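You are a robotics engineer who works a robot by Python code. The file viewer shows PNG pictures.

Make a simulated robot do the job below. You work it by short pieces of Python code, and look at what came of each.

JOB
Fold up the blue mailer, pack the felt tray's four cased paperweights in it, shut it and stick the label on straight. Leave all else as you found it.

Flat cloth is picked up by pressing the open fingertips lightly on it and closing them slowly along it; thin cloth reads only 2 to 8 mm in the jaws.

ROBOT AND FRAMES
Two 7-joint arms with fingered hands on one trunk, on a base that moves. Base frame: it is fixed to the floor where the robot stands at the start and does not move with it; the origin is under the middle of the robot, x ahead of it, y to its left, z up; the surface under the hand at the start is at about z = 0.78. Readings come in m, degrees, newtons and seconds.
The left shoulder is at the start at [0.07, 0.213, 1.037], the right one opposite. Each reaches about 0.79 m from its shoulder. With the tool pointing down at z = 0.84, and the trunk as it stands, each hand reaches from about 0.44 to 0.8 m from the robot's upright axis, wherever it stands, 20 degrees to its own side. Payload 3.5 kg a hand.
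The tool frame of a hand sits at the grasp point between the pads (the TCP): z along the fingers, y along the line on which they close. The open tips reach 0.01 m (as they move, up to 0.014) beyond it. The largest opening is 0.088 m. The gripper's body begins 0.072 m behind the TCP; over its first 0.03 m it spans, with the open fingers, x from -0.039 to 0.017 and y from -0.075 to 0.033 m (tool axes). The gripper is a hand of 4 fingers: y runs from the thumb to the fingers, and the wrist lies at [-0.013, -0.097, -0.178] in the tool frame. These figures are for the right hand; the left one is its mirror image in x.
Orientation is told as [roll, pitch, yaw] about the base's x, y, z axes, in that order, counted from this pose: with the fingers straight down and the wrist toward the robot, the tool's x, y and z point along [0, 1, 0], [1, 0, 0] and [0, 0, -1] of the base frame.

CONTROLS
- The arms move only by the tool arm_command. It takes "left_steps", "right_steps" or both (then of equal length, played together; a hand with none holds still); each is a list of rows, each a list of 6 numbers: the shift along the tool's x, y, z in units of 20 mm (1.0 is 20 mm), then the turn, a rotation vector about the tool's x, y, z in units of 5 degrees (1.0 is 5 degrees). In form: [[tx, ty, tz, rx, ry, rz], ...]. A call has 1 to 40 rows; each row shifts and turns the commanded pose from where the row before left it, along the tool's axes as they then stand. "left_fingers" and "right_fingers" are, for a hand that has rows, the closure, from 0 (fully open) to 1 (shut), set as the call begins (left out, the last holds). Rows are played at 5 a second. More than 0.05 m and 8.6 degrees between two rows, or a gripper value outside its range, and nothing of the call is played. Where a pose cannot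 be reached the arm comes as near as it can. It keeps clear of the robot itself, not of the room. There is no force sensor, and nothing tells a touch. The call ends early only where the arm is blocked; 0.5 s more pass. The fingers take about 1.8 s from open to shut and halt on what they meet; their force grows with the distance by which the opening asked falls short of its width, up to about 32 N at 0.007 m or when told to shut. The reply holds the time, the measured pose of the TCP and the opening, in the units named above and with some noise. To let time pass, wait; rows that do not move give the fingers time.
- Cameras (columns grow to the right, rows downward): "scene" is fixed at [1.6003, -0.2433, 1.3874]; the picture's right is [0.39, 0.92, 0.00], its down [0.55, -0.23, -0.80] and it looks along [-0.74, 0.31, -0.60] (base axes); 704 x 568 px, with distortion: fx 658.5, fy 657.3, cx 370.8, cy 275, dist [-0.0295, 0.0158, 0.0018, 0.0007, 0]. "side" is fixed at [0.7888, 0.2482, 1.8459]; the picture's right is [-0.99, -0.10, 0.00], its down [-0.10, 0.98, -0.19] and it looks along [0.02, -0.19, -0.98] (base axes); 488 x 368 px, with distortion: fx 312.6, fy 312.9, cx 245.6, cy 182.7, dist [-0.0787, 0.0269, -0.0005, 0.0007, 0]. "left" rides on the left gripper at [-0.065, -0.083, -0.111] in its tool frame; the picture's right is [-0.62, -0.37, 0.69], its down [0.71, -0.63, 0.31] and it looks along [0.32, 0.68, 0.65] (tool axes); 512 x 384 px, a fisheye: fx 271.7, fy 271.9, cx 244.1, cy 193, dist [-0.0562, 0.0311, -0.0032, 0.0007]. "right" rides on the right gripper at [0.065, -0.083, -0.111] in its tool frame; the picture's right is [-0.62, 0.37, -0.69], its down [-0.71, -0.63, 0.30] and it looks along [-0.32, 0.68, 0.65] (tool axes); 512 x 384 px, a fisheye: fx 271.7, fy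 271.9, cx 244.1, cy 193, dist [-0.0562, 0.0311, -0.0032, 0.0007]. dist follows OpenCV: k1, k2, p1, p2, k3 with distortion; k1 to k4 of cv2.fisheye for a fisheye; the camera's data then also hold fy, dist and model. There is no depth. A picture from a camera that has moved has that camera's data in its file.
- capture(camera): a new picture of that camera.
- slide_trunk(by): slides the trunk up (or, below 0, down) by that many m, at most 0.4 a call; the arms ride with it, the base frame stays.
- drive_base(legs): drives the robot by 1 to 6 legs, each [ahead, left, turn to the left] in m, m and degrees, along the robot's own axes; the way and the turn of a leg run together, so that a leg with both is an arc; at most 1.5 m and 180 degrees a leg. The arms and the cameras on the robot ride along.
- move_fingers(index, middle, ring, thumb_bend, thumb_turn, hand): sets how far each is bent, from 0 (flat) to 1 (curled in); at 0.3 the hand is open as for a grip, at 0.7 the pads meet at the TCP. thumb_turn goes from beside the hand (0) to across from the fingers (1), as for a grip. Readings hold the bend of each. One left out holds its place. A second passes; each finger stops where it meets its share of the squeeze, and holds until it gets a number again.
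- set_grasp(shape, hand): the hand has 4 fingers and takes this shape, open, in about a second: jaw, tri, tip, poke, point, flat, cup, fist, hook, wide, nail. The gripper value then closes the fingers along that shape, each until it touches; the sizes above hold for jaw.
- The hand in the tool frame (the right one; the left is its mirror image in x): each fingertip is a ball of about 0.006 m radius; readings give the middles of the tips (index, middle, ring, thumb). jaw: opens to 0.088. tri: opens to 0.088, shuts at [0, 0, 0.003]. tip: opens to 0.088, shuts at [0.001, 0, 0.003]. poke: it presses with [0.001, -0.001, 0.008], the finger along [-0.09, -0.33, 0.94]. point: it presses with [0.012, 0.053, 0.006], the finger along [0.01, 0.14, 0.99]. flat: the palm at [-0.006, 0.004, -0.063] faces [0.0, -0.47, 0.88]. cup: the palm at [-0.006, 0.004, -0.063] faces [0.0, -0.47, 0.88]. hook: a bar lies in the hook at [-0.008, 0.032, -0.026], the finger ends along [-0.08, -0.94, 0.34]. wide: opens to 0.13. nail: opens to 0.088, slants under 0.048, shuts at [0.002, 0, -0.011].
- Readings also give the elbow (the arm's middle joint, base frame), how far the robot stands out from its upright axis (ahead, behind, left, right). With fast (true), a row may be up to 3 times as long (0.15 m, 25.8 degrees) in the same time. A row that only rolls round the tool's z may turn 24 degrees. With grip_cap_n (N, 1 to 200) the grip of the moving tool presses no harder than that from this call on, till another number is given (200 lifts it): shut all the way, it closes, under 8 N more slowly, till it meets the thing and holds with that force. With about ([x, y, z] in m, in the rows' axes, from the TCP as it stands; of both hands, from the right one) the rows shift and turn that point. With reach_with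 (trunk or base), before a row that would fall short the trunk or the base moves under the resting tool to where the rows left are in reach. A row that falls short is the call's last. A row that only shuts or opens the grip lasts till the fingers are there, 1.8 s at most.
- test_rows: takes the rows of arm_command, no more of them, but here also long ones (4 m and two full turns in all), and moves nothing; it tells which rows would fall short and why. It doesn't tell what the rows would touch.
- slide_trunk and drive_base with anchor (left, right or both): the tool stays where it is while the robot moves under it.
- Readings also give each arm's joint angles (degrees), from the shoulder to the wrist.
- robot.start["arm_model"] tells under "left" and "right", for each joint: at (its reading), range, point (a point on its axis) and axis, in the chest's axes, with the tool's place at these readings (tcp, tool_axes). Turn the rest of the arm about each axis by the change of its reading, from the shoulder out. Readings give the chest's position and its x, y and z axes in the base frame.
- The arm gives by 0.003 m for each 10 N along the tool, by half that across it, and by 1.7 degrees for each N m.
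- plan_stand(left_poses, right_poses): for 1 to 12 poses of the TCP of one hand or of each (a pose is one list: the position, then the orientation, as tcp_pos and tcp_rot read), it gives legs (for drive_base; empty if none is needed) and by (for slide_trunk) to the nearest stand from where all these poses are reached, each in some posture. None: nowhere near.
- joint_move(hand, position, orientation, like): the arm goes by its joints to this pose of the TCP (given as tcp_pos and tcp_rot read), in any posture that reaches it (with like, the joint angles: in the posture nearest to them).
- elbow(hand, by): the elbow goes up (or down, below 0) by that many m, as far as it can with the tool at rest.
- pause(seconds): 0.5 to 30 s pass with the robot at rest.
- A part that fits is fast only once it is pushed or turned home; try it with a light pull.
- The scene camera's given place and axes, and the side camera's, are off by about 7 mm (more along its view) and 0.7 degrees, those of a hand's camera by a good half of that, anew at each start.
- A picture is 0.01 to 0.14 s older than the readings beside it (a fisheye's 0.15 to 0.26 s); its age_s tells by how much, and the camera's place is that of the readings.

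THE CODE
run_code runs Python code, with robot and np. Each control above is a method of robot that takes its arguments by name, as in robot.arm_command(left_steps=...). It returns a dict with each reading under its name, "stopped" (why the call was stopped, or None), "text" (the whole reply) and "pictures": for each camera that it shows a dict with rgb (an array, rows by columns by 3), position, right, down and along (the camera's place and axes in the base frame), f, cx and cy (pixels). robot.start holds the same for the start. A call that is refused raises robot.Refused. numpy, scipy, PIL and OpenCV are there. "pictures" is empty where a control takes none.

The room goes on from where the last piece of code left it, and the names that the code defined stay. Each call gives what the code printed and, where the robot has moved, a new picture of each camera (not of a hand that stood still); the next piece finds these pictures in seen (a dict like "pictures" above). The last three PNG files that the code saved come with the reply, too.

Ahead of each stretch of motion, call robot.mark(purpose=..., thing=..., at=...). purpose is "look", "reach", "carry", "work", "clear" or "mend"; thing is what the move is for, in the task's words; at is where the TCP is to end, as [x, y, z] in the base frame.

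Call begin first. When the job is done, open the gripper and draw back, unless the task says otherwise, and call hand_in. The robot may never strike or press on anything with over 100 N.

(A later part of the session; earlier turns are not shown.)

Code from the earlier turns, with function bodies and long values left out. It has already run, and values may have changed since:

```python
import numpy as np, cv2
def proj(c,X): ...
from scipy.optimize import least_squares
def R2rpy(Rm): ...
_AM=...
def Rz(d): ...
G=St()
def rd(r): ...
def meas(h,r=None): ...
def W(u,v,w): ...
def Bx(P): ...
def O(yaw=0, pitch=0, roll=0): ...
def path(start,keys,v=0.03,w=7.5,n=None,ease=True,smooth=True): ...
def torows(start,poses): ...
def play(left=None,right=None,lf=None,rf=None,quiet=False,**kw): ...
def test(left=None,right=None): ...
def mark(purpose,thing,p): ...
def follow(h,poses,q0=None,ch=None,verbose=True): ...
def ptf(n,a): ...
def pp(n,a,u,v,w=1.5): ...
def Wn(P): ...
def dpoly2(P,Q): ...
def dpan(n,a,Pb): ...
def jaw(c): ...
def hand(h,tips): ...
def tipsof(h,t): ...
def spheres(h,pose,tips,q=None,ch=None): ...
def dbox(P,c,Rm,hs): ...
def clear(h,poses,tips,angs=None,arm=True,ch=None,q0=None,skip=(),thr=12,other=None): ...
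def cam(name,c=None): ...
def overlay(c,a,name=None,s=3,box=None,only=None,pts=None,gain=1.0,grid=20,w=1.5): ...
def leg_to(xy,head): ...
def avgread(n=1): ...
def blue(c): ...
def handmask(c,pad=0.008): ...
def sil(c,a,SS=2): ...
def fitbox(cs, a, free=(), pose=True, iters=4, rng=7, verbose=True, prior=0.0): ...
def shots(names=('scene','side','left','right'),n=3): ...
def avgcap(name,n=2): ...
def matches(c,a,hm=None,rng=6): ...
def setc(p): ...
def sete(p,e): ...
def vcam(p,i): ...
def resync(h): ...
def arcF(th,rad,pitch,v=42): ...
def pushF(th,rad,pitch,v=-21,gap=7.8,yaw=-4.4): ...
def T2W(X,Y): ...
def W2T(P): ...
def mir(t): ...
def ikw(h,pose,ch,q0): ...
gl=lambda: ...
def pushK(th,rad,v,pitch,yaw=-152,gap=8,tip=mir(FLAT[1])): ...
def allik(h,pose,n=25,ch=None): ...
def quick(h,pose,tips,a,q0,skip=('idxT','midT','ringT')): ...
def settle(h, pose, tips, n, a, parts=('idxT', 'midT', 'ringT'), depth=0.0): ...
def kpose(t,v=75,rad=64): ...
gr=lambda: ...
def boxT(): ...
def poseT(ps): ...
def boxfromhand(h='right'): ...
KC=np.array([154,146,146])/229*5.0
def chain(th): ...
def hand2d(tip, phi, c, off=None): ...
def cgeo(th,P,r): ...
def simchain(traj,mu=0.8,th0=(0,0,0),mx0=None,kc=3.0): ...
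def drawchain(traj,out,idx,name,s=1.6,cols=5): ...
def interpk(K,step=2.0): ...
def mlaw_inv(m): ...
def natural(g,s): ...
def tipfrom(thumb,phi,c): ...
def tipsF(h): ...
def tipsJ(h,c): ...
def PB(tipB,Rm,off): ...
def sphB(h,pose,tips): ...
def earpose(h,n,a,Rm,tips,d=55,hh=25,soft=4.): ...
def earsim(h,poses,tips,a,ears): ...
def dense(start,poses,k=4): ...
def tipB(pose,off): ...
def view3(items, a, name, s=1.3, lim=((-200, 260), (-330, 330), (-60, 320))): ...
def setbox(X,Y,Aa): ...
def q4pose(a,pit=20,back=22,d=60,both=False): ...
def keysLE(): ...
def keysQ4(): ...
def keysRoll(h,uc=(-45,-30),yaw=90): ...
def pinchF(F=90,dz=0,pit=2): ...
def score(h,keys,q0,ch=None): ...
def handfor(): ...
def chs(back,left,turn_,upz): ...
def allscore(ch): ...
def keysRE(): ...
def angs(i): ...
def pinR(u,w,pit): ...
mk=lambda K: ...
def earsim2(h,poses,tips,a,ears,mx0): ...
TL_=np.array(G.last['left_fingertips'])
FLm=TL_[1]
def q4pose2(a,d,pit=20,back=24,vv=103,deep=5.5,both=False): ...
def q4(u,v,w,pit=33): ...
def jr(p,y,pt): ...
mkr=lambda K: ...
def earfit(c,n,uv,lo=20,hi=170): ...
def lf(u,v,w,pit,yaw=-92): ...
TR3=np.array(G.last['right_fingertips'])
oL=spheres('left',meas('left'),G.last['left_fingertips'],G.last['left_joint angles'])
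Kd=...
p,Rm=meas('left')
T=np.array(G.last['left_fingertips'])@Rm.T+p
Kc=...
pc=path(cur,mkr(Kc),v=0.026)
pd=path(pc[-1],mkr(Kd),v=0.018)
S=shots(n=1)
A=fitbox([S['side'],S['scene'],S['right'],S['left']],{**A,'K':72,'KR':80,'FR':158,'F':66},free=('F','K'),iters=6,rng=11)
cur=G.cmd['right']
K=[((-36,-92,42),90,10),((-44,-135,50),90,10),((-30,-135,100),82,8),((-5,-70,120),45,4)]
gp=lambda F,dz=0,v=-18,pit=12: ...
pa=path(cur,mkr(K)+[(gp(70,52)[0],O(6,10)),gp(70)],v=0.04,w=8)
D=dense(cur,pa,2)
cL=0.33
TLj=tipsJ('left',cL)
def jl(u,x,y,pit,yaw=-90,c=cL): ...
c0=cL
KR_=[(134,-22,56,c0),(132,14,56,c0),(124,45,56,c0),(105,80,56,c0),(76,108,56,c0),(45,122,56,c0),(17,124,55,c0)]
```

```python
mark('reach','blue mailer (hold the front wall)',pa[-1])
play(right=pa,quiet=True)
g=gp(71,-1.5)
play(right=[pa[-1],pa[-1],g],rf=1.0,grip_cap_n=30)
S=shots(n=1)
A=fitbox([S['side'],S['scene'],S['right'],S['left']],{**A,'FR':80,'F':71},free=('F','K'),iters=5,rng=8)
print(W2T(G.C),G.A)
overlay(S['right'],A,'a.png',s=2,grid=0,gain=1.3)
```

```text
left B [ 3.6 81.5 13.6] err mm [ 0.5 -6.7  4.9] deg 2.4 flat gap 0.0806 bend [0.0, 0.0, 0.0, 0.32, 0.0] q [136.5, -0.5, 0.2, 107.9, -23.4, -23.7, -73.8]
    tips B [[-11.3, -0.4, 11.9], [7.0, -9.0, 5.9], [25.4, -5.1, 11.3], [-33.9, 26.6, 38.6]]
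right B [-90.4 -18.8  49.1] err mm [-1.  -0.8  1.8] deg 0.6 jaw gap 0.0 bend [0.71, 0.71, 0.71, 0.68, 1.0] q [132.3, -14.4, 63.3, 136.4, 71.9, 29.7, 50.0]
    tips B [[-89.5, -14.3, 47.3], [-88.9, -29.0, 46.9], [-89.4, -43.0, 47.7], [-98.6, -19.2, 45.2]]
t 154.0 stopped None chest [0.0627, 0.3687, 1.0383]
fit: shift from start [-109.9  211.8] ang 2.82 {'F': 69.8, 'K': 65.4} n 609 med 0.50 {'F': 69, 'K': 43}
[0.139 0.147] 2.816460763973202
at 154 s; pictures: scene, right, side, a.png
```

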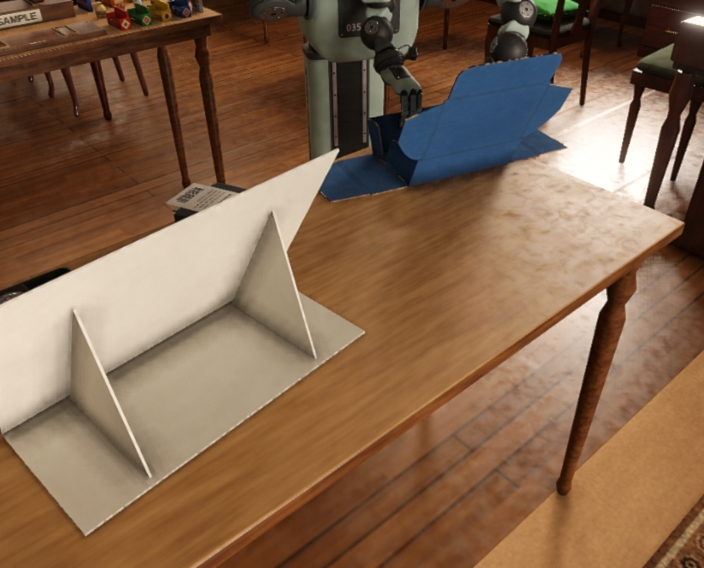

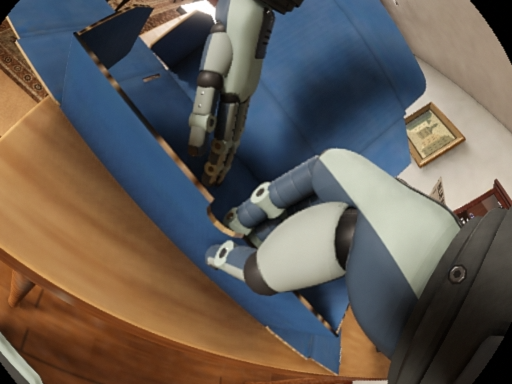

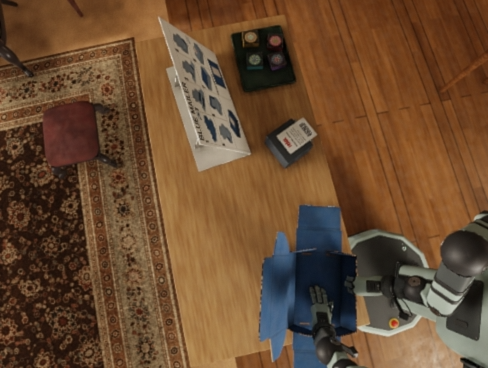

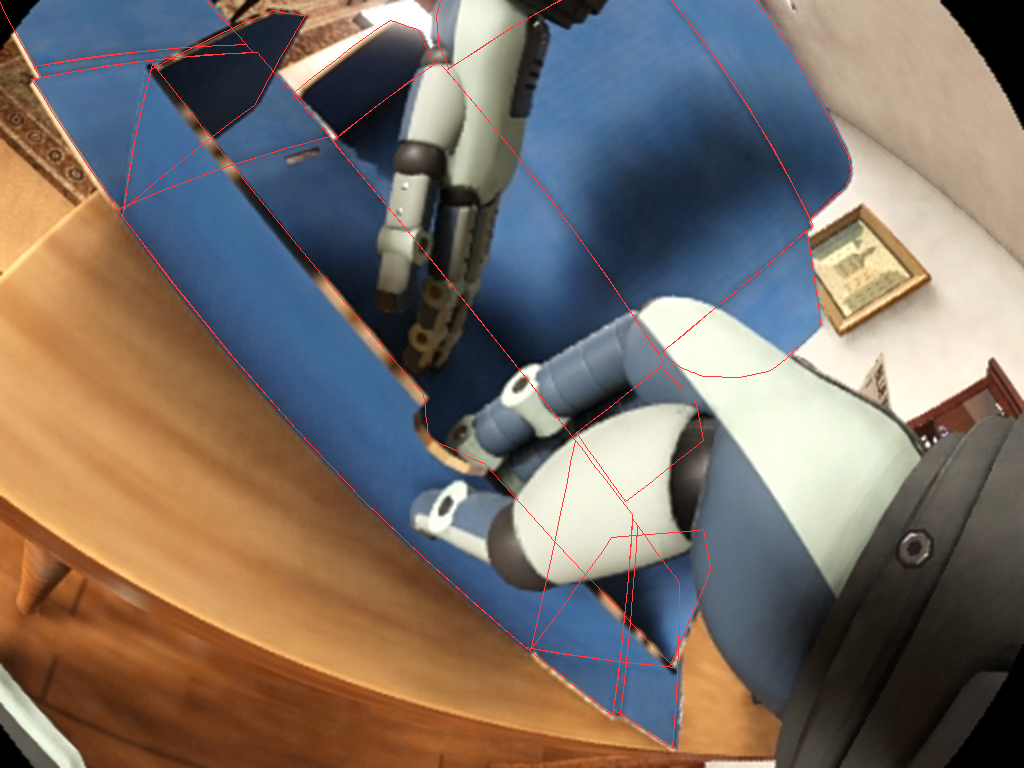

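```python
oR=spheres('right',meas('right'),G.last['right_fingertips'],G.last['right_joint angles'])
cur=G.cmd['left']; yawL=-86
mid=jl(4,178,75,38,yawL)
p1=path(cur,[lf(5,-4,22,-18),lf(8,45,95,-10),lf(6,160,135,12,-89),mid],v=0.045,w=8)
p2=path(mid,[jl(4,180,15,52,yawL),jl(4,168,-22,56,yawL),jl(4,135,-22,56,yawL)],v=0.03)
print(len(p1),len(p2))
clear('left',dense(cur,p1,2)[2:],TL_,A,other=oR,thr=20)
clear('left',dense(mid,p2,2),tipsJ('left',0.1),A,other=oR,thr=20)
clear('left',dense(mid,p2,2),TLj,A,other=oR,thr=20)
rk=[jl(4,x,y,p,yawL,c) for x,y,p,c in KR_[:11]]
clear('left',path(p2[-1],rk,v=0.02),TLj,None,other=oR,thr=20)
test(p1+p2)
```

```text
10 6
left clear: free
   q end [126.  76.   6.  79. -51. -74. -82.] min margin [ 20.  27. 121.  33.  27.  41.  86.]
left clear: IL/idx -6@11, IL/mid -6@11, IL/ring -5@11, IL/ringT 6@10, IL/midT 7@6, IL/idxT 7@6
   q end [ 28.  64. 111.  62. -38. -86. -96.] min margin [57. 66. 28. 52. 41. 21. 75.]
left clear: IL/mid -3@11, IL/idx -3@11, IL/ring -0@11, IL/ringT 14@10, IL/midT 15@6, IL/idxT 15@6
   q end [ 28.  64. 111.  62. -38. -86. -96.] min margin [57. 66. 28. 52. 41. 21. 75.]
left clear: free
   q end [ 110.   67.   61.  115.   23.  -26. -105.] min margin [60. 65. 38. 29. 20. 28. 65.]
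every row is in reach
left fingertips at the last pose, as now bent (base frame): [[0.499, 0.615, 0.809], [0.519, 0.609, 0.813], [0.536, 0.618, 0.81], [0.471, 0.646, 0.793]]
at 154 s; pictures: scene, side
```

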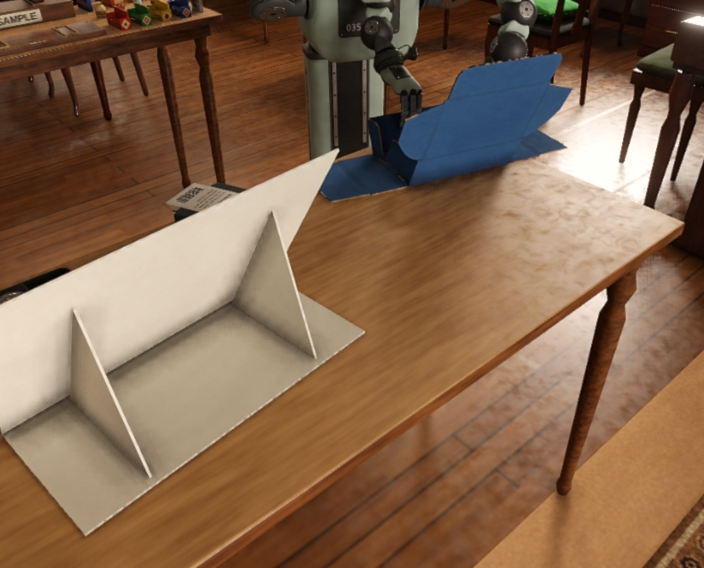

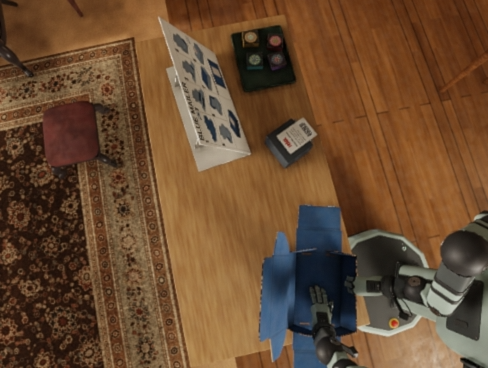

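```python
p2=path(mid,[jl(4,180,10,52,yawL),jl(4,168,-29,56,yawL),jl(4,136,-29,56,yawL)],v=0.03)
mark('reach','blue mailer (left side flap)',p2[-1])
pr=[(G.cmd['right'][0]+Rz(G.A)@np.array([0.0007,0,-0.002]),G.cmd['right'][1])]
play(p1,pr,quiet=True)
rd(robot.set_grasp(shape='jaw',hand='left'))
play(p2,lf=cL)
print(G.last['left_fingertips'])
S=shots(n=1)
A=fitbox([S['side'],S['scene'],S['right']],A,free=('F','K','SL'),iters=4,rng=7)
overlay(S['left'],A,'a.png',s=2,grid=0,gain=1.2)
```

```text
left B [ -5.  274.7 -55.8] err mm [ 1.6 -1.   0.9] deg 0.3 jaw gap 0.0606 bend [0.43, 0.43, 0.43, 0.42, 0.99] q [28.5, 63.3, 110.1, 60.2, -40.0, -86.3, -94.7]
    tips B [[-8.2, 251.8, -28.5], [5.8, 253.7, -28.1], [18.7, 257.0, -25.9], [-6.6, 291.0, -87.1]]
right B [-88.8 -18.2  49.8] err mm [ 0.3 -0.5  4.5] deg 0.6 jaw gap 0.0 bend [0.71, 0.71, 0.72, 0.68, 1.0] q [132.0, -14.1, 63.0, 136.1, 71.7, 30.1, 49.6]
    tips B [[-87.9, -12.9, 47.8], [-87.5, -28.3, 47.6], [-87.8, -42.5, 49.7], [-96.9, -18.4, 46.1]]
t 160.6 stopped None chest [0.0621, 0.371, 1.0382]
[[-0.0047, 0.0353, 0.0035], [0.0094, 0.035, 0.0025], [0.0225, 0.0355, -0.0007], [-0.0007, -0.0351, 0.0038]]
fit: shift from start [-108.9  210.2] ang 1.89 {'F': 70.7, 'K': 65.2, 'SL': 2.5} n 524 med 0.49 {'F': 77, 'K': 43, 'SL': 31}
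at 161 s; pictures: scene, left, side, a.png
```

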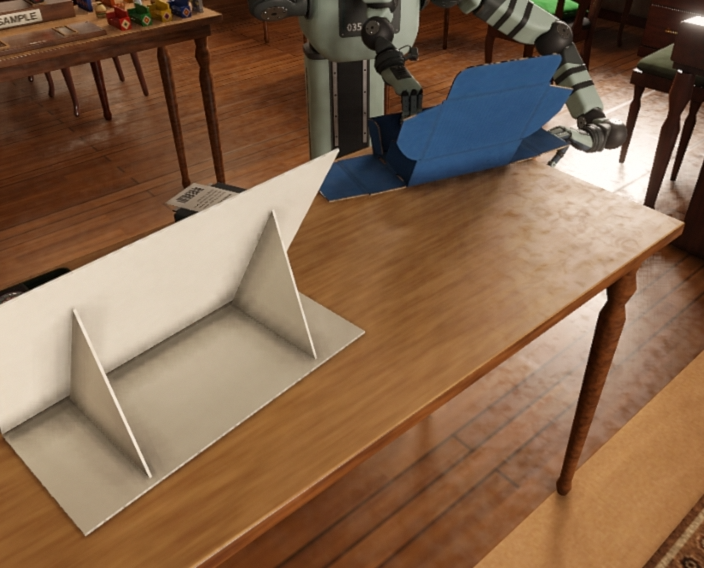

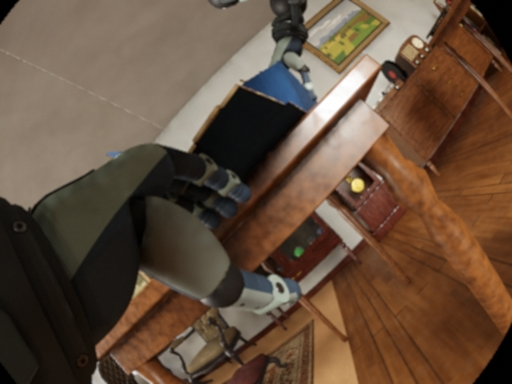

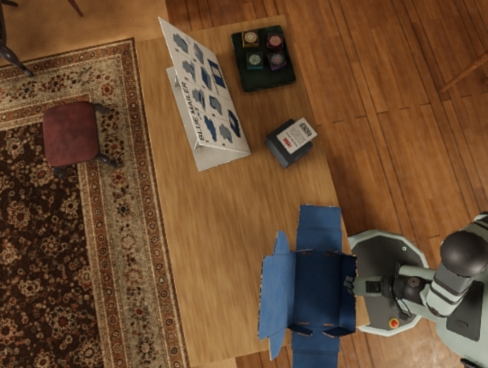

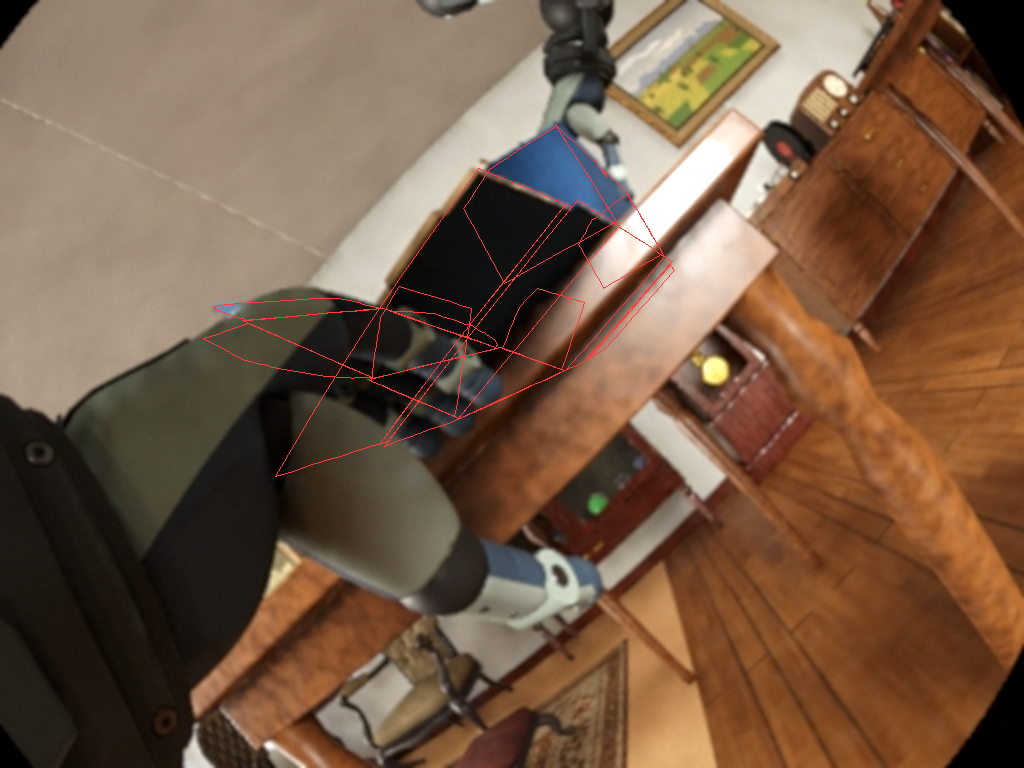

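```python
resync('left')
rk=[jl(4,x,y,p,yawL,c) for x,y,p,c in KR_]
p3=path(G.cmd['left'],[jl(4,133,10,56,yawL)]+rk[2:8],v=0.022,w=6)
mark('work','blue mailer (roll the left side over)',rk[-1])
play(p3)
S=shots(n=1)
B=fitbox([S['side'],S['scene'],S['right'],S['left']],{**A,'SL':80,'PL':28,'IL':22,'FL':85,'KL':85},free=('F','K','SL','IL'),iters=6,rng=13)
overlay(S['left'],B,'a.png',s=2,grid=0,gain=1.2); overlay(S['right'],B,'b.png',s=2,grid=0,gain=1.2)
```

```text
left B [ -8.8 129.1  89.7] err mm [-2.1  0.5  0.5] deg 0.3 jaw gap 0.0609 bend [0.42, 0.43, 0.43, 0.42, 0.99] q [66.8, 77.6, 90.6, 107.1, -5.6, -48.9, -108.0]
    tips B [[-12.1, 105.1, 116.2], [1.5, 106.4, 116.1], [15.0, 109.4, 118.2], [-10.7, 147.5, 59.6]]
right B [-90.1 -18.5  49.6] err mm [ 0.3 -0.4  4.3] deg 0.6 jaw gap 0.0 bend [0.71, 0.71, 0.72, 0.68, 1.0] q [132.3, -13.9, 63.3, 136.2, 71.7, 29.8, 49.4]
    tips B [[-89.2, -13.2, 47.6], [-88.6, -28.6, 47.4], [-88.7, -42.7, 49.5], [-98.2, -18.8, 45.9]]
t 163.6 stopped None chest [0.0616, 0.371, 1.0354]
fit: shift from start [-107.8  210.8] ang 1.40 {'F': 68.9, 'K': 65.3, 'SL': 96.3, 'IL': -16.4} n 584 med 0.50 {'F': 82, 'K': 60, 'SL': 27, 'IL': 16}
at 164 s; pictures: scene, left, side, a.png, b.png
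```

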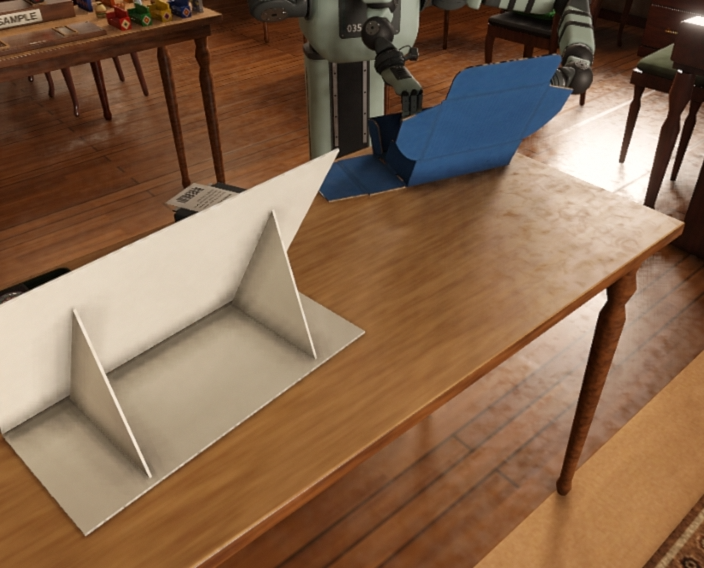

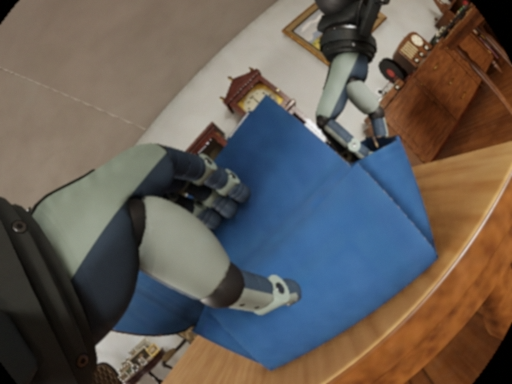

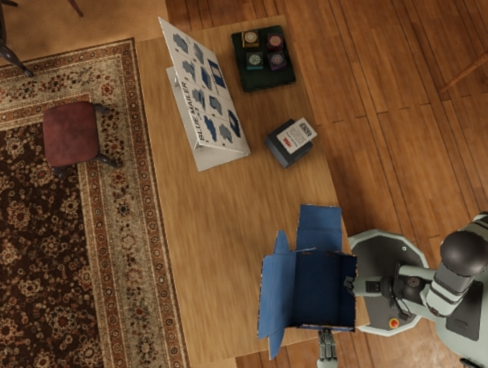

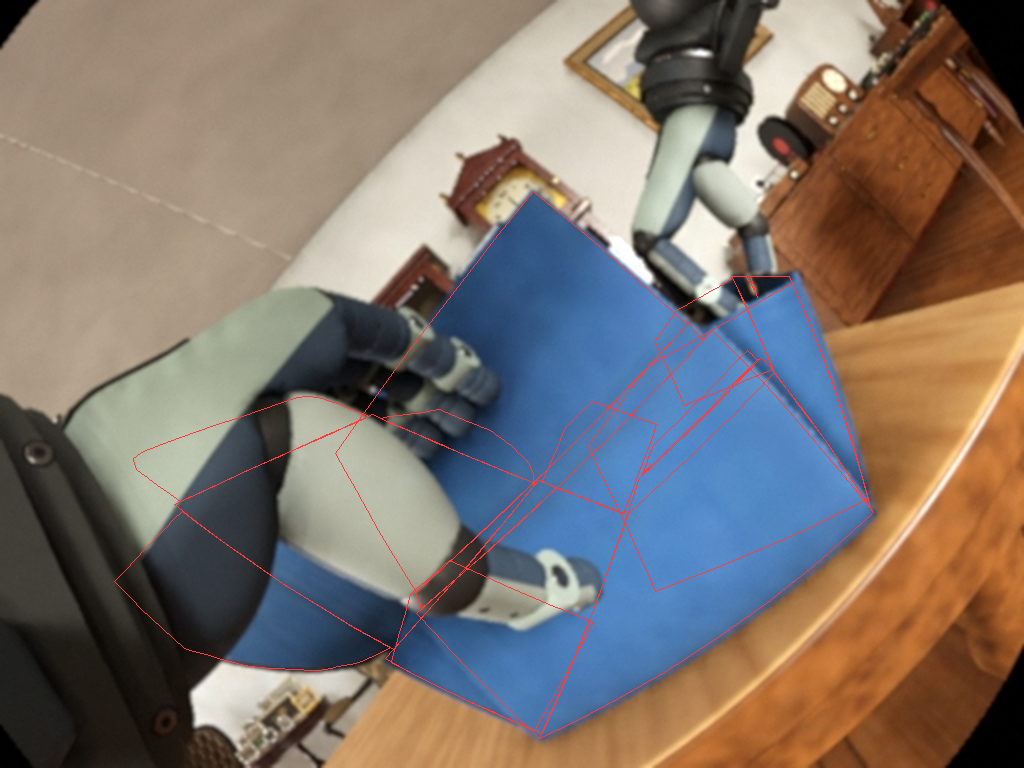

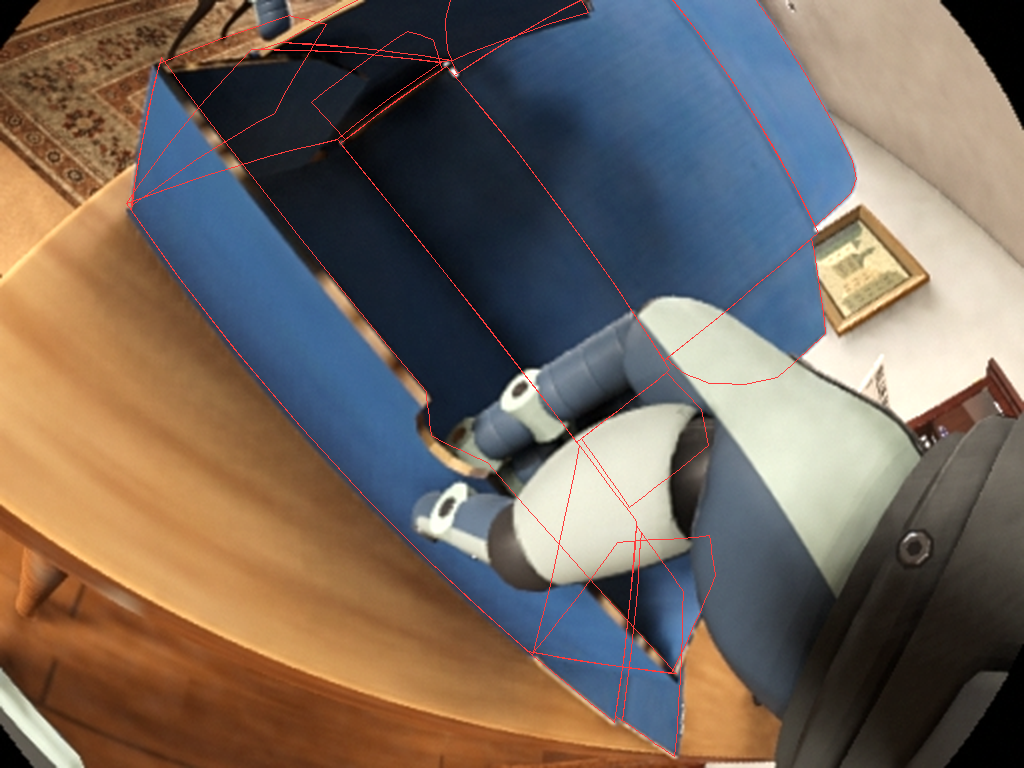

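```python
S=shots(('left','right','side'),n=2)
B=fitbox([S['side'],S['right'],S['left']],{**B,'PL':6,'IL':6,'FL':112,'KL':112},free=('F','K','SL','IL'),iters=4,rng=6)
A.update(B)
def flapstate(h,a):
    s='L' if h=='left' else 'R'; th=np.array([a['S'+s],a['P'+s],a['I'+s]]); p,Rm=meas(h); T=Bx(np.array(G.last[h+'_fingertips'])@Rm.T+p)
    P=np.c_[np.abs(T[:,1])-118,T[:,2]]; g,sg,ss,_=cgeo(th,P,np.full(4,6.)); print('th',np.round(th,1),'tips xy',np.round(P,1).tolist(),'gap',np.round(g,1),'seg',sg,'s',np.round(ss))
flapstate('left',A)
def tipon(al,th,s):
    C,a=chain([al,th/2,th/2]); return C[2]+s*np.array([np.cos(a[2]),np.sin(a[2])])+7.5*np.array([np.sin(a[2]),-np.cos(a[2])])
KC0=KC.copy(); KC=KC0*[1,1.6,1.6]
exec(open('lib7.py').read().replace("+1.0*max(t[0]-91,0)**2","").replace("KC=np.array([154,146,146])/229*5.0","KC=np.array([154,146*1.6,146*1.6])/229*5.0"))
Kw=[(-12,116,52,cL),(*tipon(92,12,46),52,cL),(*tipon(90,16,54),52,cL),(*tipon(89,35,53),46,cL),(*tipon(89,55,51),38,cL),(*tipon(89,75,50),30,cL),(*tipon(89,95,49),20,cL),(*tipon(89,120,47),10,0.42),(*tipon(89,145,45),4,0.62),(*tipon(89,172,42),0,0.87)]
print(np.round(Kw,2))
traj=interpk(Kw,2.5); idx=np.linspace(0,len(traj)-1,15).astype(int)
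for mu in (0.5,1.2):
    out=simchain(traj,mu,th0=(96,6,6)); print('mu',mu)
    for i in idx: print('  ',i,np.round(traj[i][0]),np.round(out[i][0]),[(str(a),b,c,float(d)) for a,b,c,d in out[i][1]])
drawchain(traj,out,idx,'a.png',s=1.25)
```

```text
fit: shift from start [-107.4  211.4] ang 1.35 {'F': 70.0, 'K': 65.1, 'SL': 96.0, 'IL': 9.1} n 422 med 0.49 {'F': 63, 'K': 23, 'SL': 41, 'IL': 28}
th [96.   6.   9.1] tips xy [[-14.8, 116.2], [-13.4, 116.1], [-10.2, 118.2], [27.7, 59.6]] gap [-0.8  0.5  4.2 26.1] seg [2 2 2 0] s [33. 32. 33. 55.]
[[-12.   116.    52.     0.33]
 [ -7.51 130.33  52.     0.33]
 [ -8.72 137.9   52.     0.33]
 [-24.24 131.81  46.     0.33]
 [-38.89 119.25  38.     0.33]
 [-49.15 103.51  30.     0.33]
 [-53.54  85.71  20.     0.33]
 [-49.86  64.12  10.     0.42]
 [-38.32  46.87   4.     0.62]
 [-20.14  36.83   0.     0.87]]
mu 0.5
   0 [-12. 116.] [93. 12. 10.] [('midT', 2, 32, 1.6)]
   4 [ -8. 125.] [89. 12. 10.] [('midT', 2, 42, 1.2)]
   9 [ -9. 138.] [86. 13. 11.] [('midT', 2, 55, 1.0)]
   13 [-17. 135.] [87. 17. 13.] [('midT', 2, 54, 1.2)]
   18 [-29. 129.] [89. 22. 18.] [('midT', 2, 53, 1.5)]
   22 [-36. 122.] [89. 28. 23.] [('midT', 2, 52, 1.7)]
   27 [-44. 113.] [90. 34. 28.] [('midT', 2, 50, 2.0)]
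   32 [-50. 102.] [90. 40. 34.] [('midT', 2, 48, 2.3)]
   36 [-53.  92.] [91. 46. 39.] [('midT', 2, 47, 2.6)]
   41 [-53.  80.] [91. 54. 45.] [('midT', 2, 46, 3.1)]
   45 [-51.  70.] [91. 61. 50.] [('midT', 2, 44, 3.4)]
   50 [-47.  58.] [86. 69. 58.] [('midT', 2, 51, 3.3), ('thT', 0, 50, 0.0)]
   54 [-41.  50.] [87. 69. 70.] [('midT', 2, 49, 3.9), ('th', 0, 53, 1.5), ('thT', 0, 45, 4.4)]
   59 [-32.  42.] [89. 74. 79.] [('midT', 2, 44, 4.7), ('th', 0, 48, 1.8), ('thT', 0, 40, 6.7)]
   64 [-20.  37.] [91. 82. 88.] [('midT', 2, 42, 5.5), ('th', 0, 43, 1.9), ('thT', 0, 36, 8.6)]
mu 1.2
   0 [-12. 116.] [93. 11.  9.] [('midT', 2, 32, 1.5)]
   4 [ -8. 125.] [90. 11.  9.] [('midT', 2, 42, 1.1)]
   9 [ -9. 138.] [87. 12. 10.] [('midT', 2, 55, 0.9)]
   13 [-17. 135.] [88. 16. 12.] [('midT', 2, 54, 1.2)]
   18 [-29. 129.] [89. 22. 17.] [('midT', 2, 52, 1.4)]
   22 [-36. 122.] [89. 27. 22.] [('midT', 2, 51, 1.7)]
   27 [-44. 113.] [90. 33. 28.] [('midT', 2, 50, 2.0)]
   32 [-50. 102.] [90. 40. 34.] [('midT', 2, 48, 2.4)]
   36 [-53.  92.] [91. 46. 39.] [('midT', 2, 47, 2.7)]
   41 [-53.  80.] [91. 54. 45.] [('midT', 2, 45, 3.1)]
   45 [-51.  70.] [91. 61. 50.] [('midT', 2, 44, 3.5)]
   50 [-47.  58.] [92. 70. 56.] [('midT', 2, 42, 4.0)]
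   54 [-41.  50.] [92. 78. 60.] [('midT', 2, 41, 4.4)]
   59 [-32.  42.] [91. 88. 66.] [('midT', 2, 41, 4.8), ('thT', 0, 40, 1.8)]
   64 [-20.  37.] [92. 97. 74.] [('midT', 2, 39, 5.5), ('thT', 0, 35, 6.6)]
at 164 s; pictures: a.png
```

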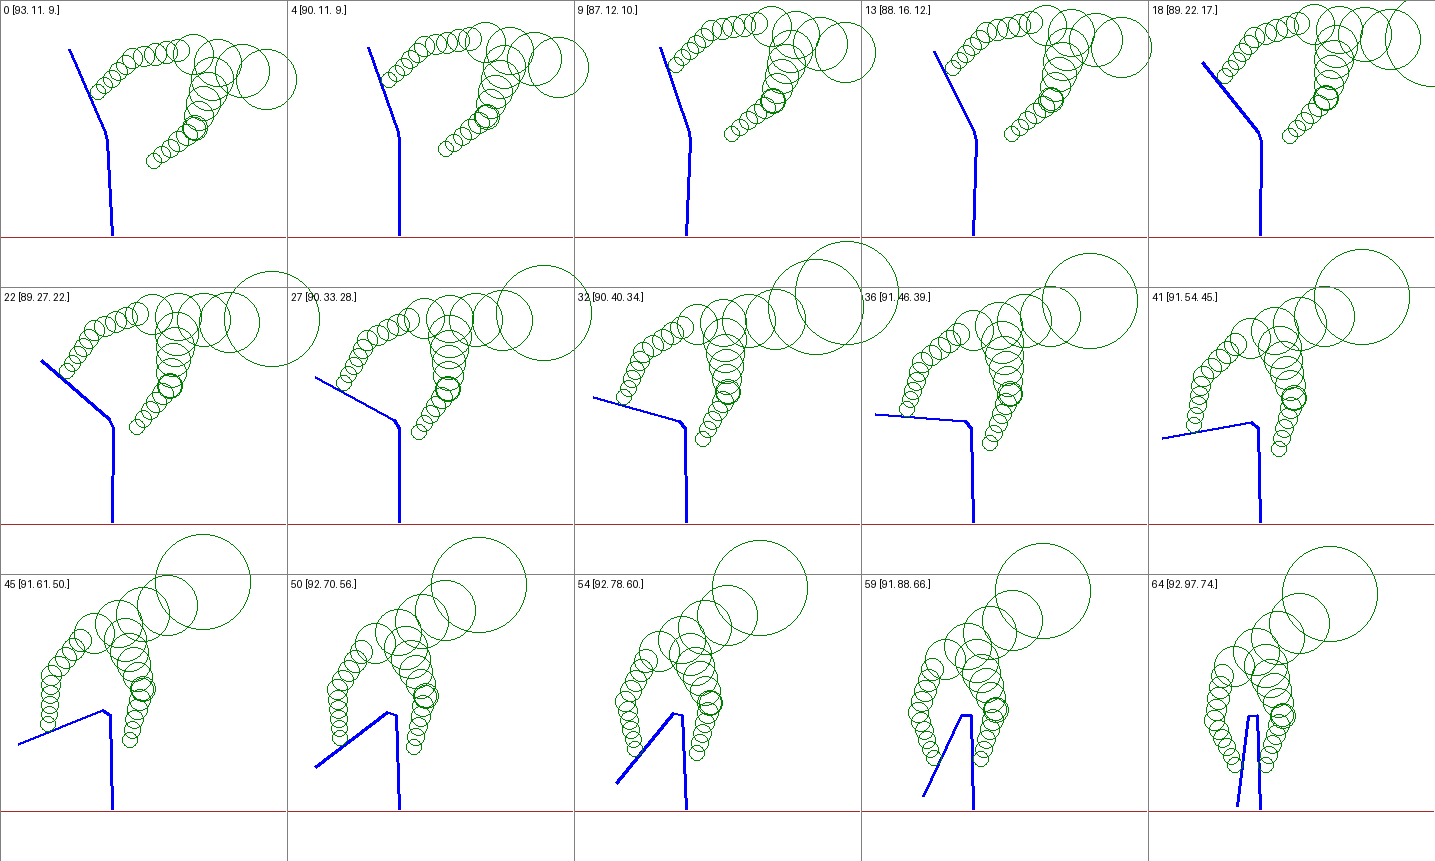

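```python
resync('left')
ks=[jl(2,x,y,p,-88) for x,y,p in [(-8,130,52),(-9,138,51),(-23,132,46),(-37,120,38)]]
p4=path(G.cmd['left'],ks,v=0.012,w=4)
mark('work','blue mailer (roll the left side over)',p4[-1])
play(p4)
S=shots(('left','right','side'),n=2)
B=fitbox([S['side'],S['right'],S['left']],{**A,'SL':89,'PL':29,'IL':25,'FL':92,'KL':92},free=('F','K','SL','IL'),iters=5,rng=10)
flapstate('left',B)
overlay(S['left'],B,'a.png',s=2,grid=0,gain=1.2); overlay(S['right'],B,'b.png',s=2,grid=0,gain=1.6)
```

```text
left B [ -7.7 113.  100.3] err mm [ 0.3  2.5 -0.2] deg 0.6 jaw gap 0.0615 bend [0.41, 0.43, 0.43, 0.42, 0.99] q [81.1, 75.1, 90.4, 110.1, 17.6, -41.7, -110.9]
    tips B [[-11.8, 81.1, 121.5], [1.7, 84.6, 119.6], [15.7, 86.5, 123.1], [-9.2, 138.1, 75.5]]
right B [-90.8 -21.4  49.6] err mm [ 0.3 -0.7  4.3] deg 0.4 jaw gap 0.0 bend [0.71, 0.71, 0.72, 0.68, 1.0] q [132.3, -14.0, 63.3, 136.2, 71.8, 29.7, 49.5]
    tips B [[-89.9, -16.1, 47.6], [-88.9, -30.6, 45.3], [-88.8, -44.5, 49.4], [-98.9, -21.8, 45.9]]
t 165.5 stopped None chest [0.0615, 0.3708, 1.0354]
fit: shift from start [-107.5  211.2] ang 1.32 {'F': 70.7, 'K': 65.2, 'SL': 98.3, 'IL': 1.3} n 407 med 0.49 {'F': 68, 'K': 15, 'SL': 27, 'IL': 10}
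th [98.3 29.   1.3] tips xy [[-36.6, 121.5], [-33.2, 119.6], [-31.3, 123.1], [20.3, 75.5]] gap [ 0.8  2.3  6.  23.3] seg [2 2 2 0] s [44. 41. 42. 70.]
at 166 s; pictures: scene, left, side, a.png, b.png
```

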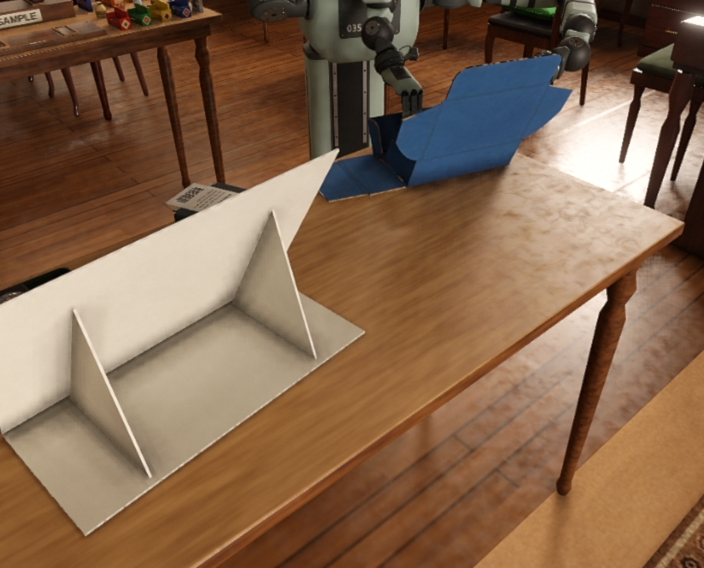

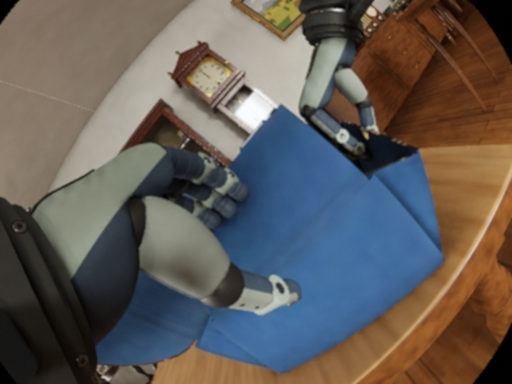

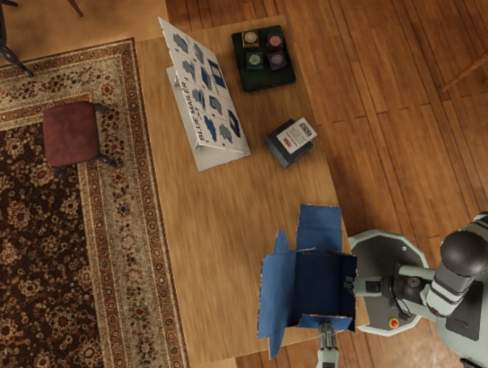

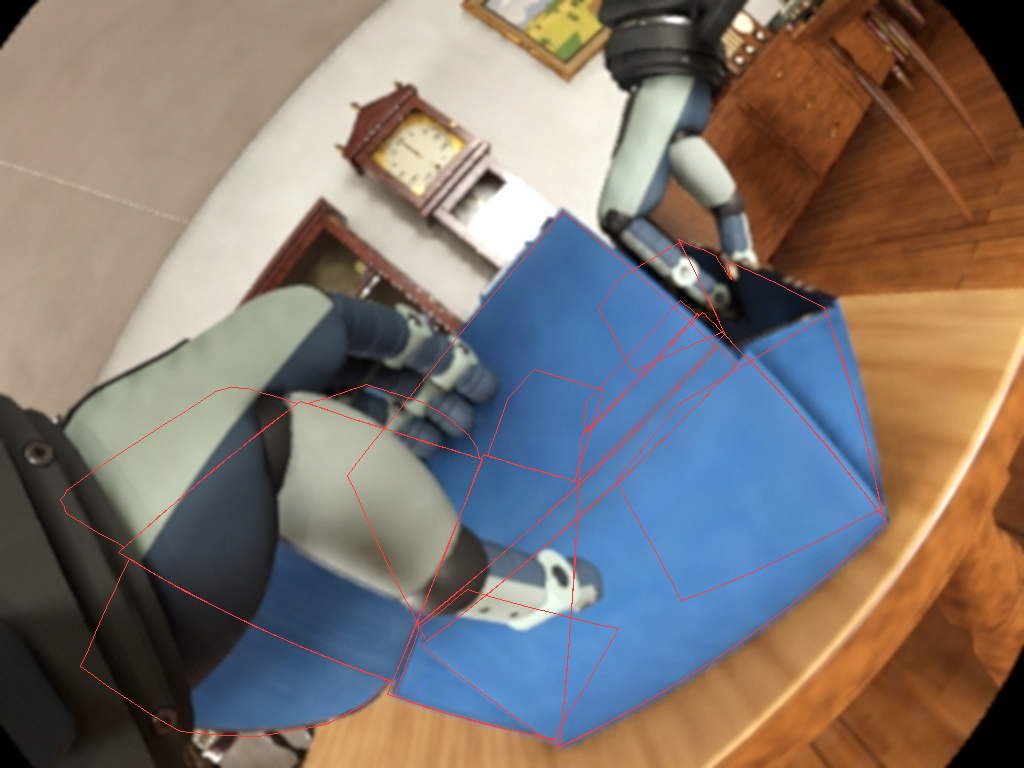

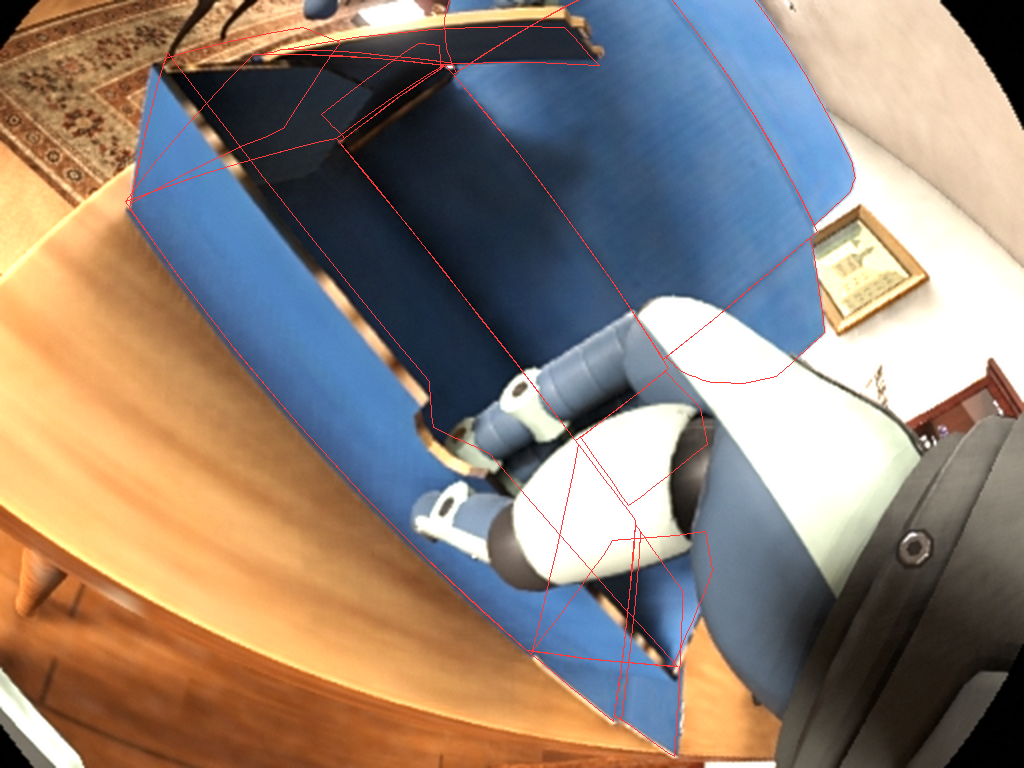

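```python
A.update(B); A.update(PL=15,IL=15)
cL2=0.17
tgt=tipon(87,68,45); print(tgt)
ks=[jl(2,-41,113,39,-89,0.25),jl(2,tgt[0],tgt[1],39,-90,cL2)]
p5=path(G.cmd['left'],ks,n=4)
b={**A,'SL':87,'PL':34,'IL':34,'FL':90,'KL':90}
clear('left',p5[-1:],tipsJ('left',cL2),b,thr=20)
mark('work','blue mailer (roll the left side over)',p5[-1])
play(p5,lf=cL2)
S=shots(('left','right','side'),n=2)
B=fitbox([S['side'],S['right'],S['left']],b,free=('F','K','SL','IL'),iters=5,rng=10)
flapstate('left',B)
overlay(S['left'],B,'a.png',s=2,grid=0,gain=1.2); overlay(S['right'],B,'b.png',s=4,box=(40,0,340,200),grid=0,gain=2.0)
```

```text
[-37.5518023  108.64110004]
left clear: IL/midT 0@0, IL/idxT 1@0, IL/ringT 3@0, IL/mid 7@0, IL/idx 7@0, IL/ring 10@0, SL/thT 19@0
   q end [  81.   73.   87.  106.   16.  -46. -114.] min margin [89. 74. 60. 38. 68. 69. 58.]
left B [ -5.4 116.2  84.3] err mm [1.6 0.8 0.1] deg 0.4 jaw gap 0.0759 bend [0.37, 0.34, 0.37, 0.36, 0.98] q [79.8, 73.7, 88.6, 106.8, 16.5, -45.1, -113.9]
    tips B [[-11.7, 82.0, 108.0], [4.2, 77.8, 111.3], [17.3, 81.8, 111.5], [-5.4, 149.3, 53.5]]
right B [-91.  -21.2  49.5] err mm [ 0.1 -0.7  4.2] deg 0.4 jaw gap 0.0 bend [0.71, 0.71, 0.72, 0.68, 1.0] q [132.3, -14.0, 63.3, 136.2, 71.8, 29.7, 49.5]
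    tips B [[-90.1, -16.0, 47.5], [-89.1, -30.4, 45.2], [-89.0, -44.3, 49.3], [-99.1, -21.6, 45.8]]
t 166.8 stopped None chest [0.0614, 0.3709, 1.0354]
fit: shift from start [-107.7  210.4] ang 1.39 {'F': 68.9, 'K': 64.5, 'SL': 64.2, 'IL': -17.7} n 343 med 0.28 {'F': 59, 'K': 10, 'SL': 27, 'IL': 0}
th [ 64.2  34.  -17.7] tips xy [[-35.1, 108.0], [-39.4, 111.3], [-35.4, 111.5], [32.2, 53.5]] gap [63.5 68.2 64.3 -1.1] seg [2 2 2 0] s [20. 23. 24. 61.]
at 167 s; pictures: scene, left, side, a.png, b.png
```

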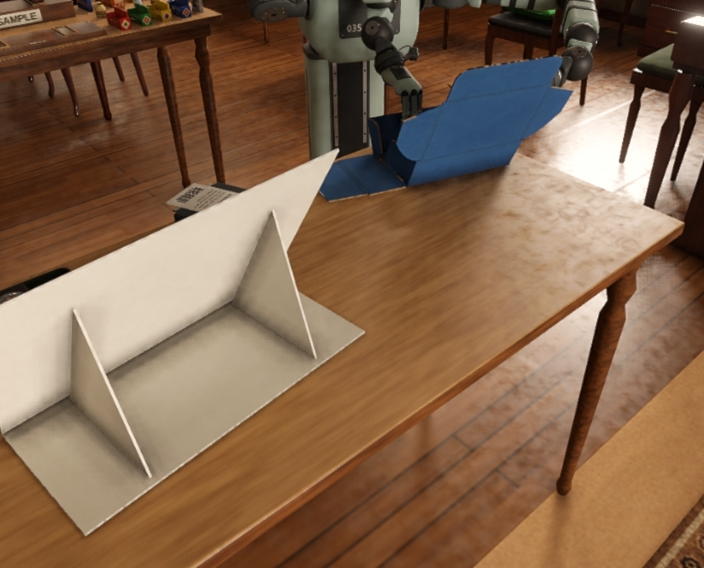

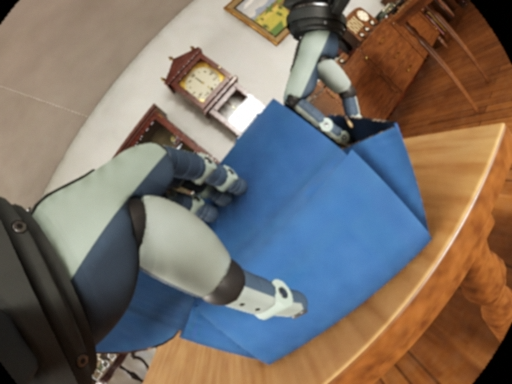

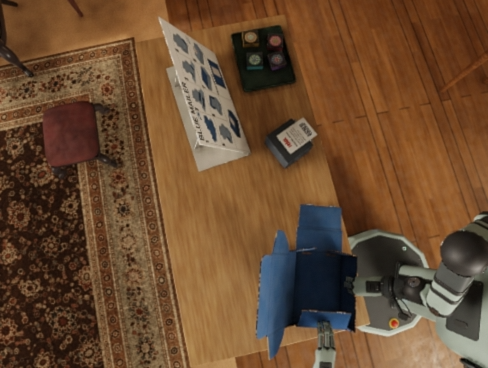

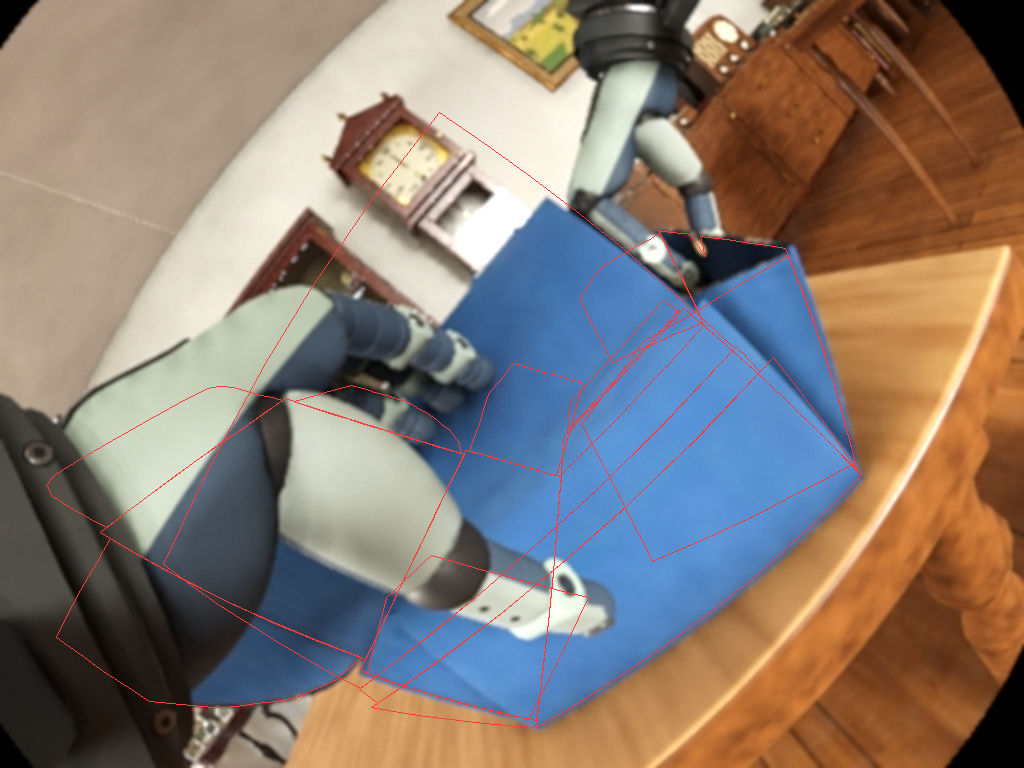

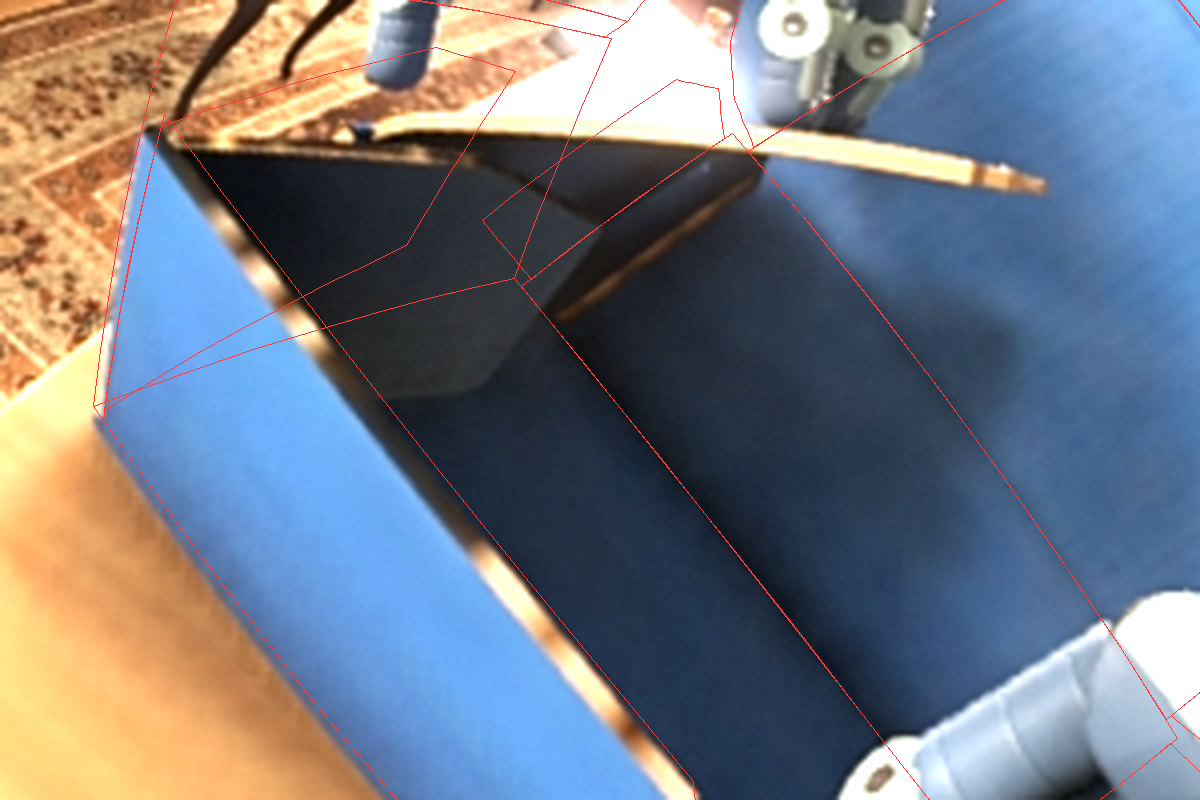

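```python
def ptfit(obs,a,free,tie=None,verbose=True):
    def mk(p):
        b=dict(a); b.update(zip(free,p))
        for k,v in (tie or {}).items(): b[k]=b[v]
        return b
    def res(p):
        b=mk(p); return np.concatenate([proj(c,Wn(pp(n,b,*x)))[0]-uv for c,n,x,uv in obs])
    sol=least_squares(res,[a.get(n,0) for n in free]); b=mk(sol.x)
    if verbose: print({n:round(float(b[n]),1) for n in free},np.round(res(sol.x),1))
    return b
def px(x,y,s=2,o=(0,0)): return np.array([x/s-.5+o[0],y/s-.5+o[1]])
A.update(F=68.9,K=64.5)
obs=[(S['left'],'IL',(-70,272.5,0),px(550,199)),(S['left'],'SL',(-77,193,0),px(708,304)),(S['left'],'SL',(77,193,0),px(364,672)),
     (S['right'],'IL',(-70,272.5,1.5),px(975,173,4,(40,0))),
     (S['right'],'FL',(-133,187,3),px(603,228,4,(40,0))),(S['right'],'FL',(-81,187,3),px(485,385,4,(40,0))),(S['right'],'KL',(81,187,1.5),px(560,316,4,(40,0))),(S['right'],'KL',(133,187,1.5),px(755,180,4,(40,0)))]
B=ptfit(obs,{**A,'SL':95,'PL':25,'IL':25,'FL':120,'KL':120},['SL','IL','FL','KL'],{'PL':'IL'})
flapstate('left',B)
overlay(S['left'],B,'a.png',s=2,grid=0,gain=1.2); overlay(S['right'],B,'b.png',s=4,box=(40,0,340,200),grid=0,gain=2.0)
```

```text
{'SL': 94.0, 'IL': 24.5, 'FL': 118.0, 'KL': 113.6} [  1.7   2.    0.3   0.6  10.9 -22.7 -12.4  -4.7  -0.4  -0.1  -2.8   0.8
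   0.7   0.3  -1.2   0. ]
th [94.  24.5 24.5] tips xy [[-35.1, 108.0], [-39.4, 111.3], [-35.4, 111.5], [32.2, 53.5]] gap [-3.4 -3.3 -0.7 28.2] seg [2 2 2 0] s [36. 42. 38. 50.]
at 167 s; pictures: a.png, b.png
```

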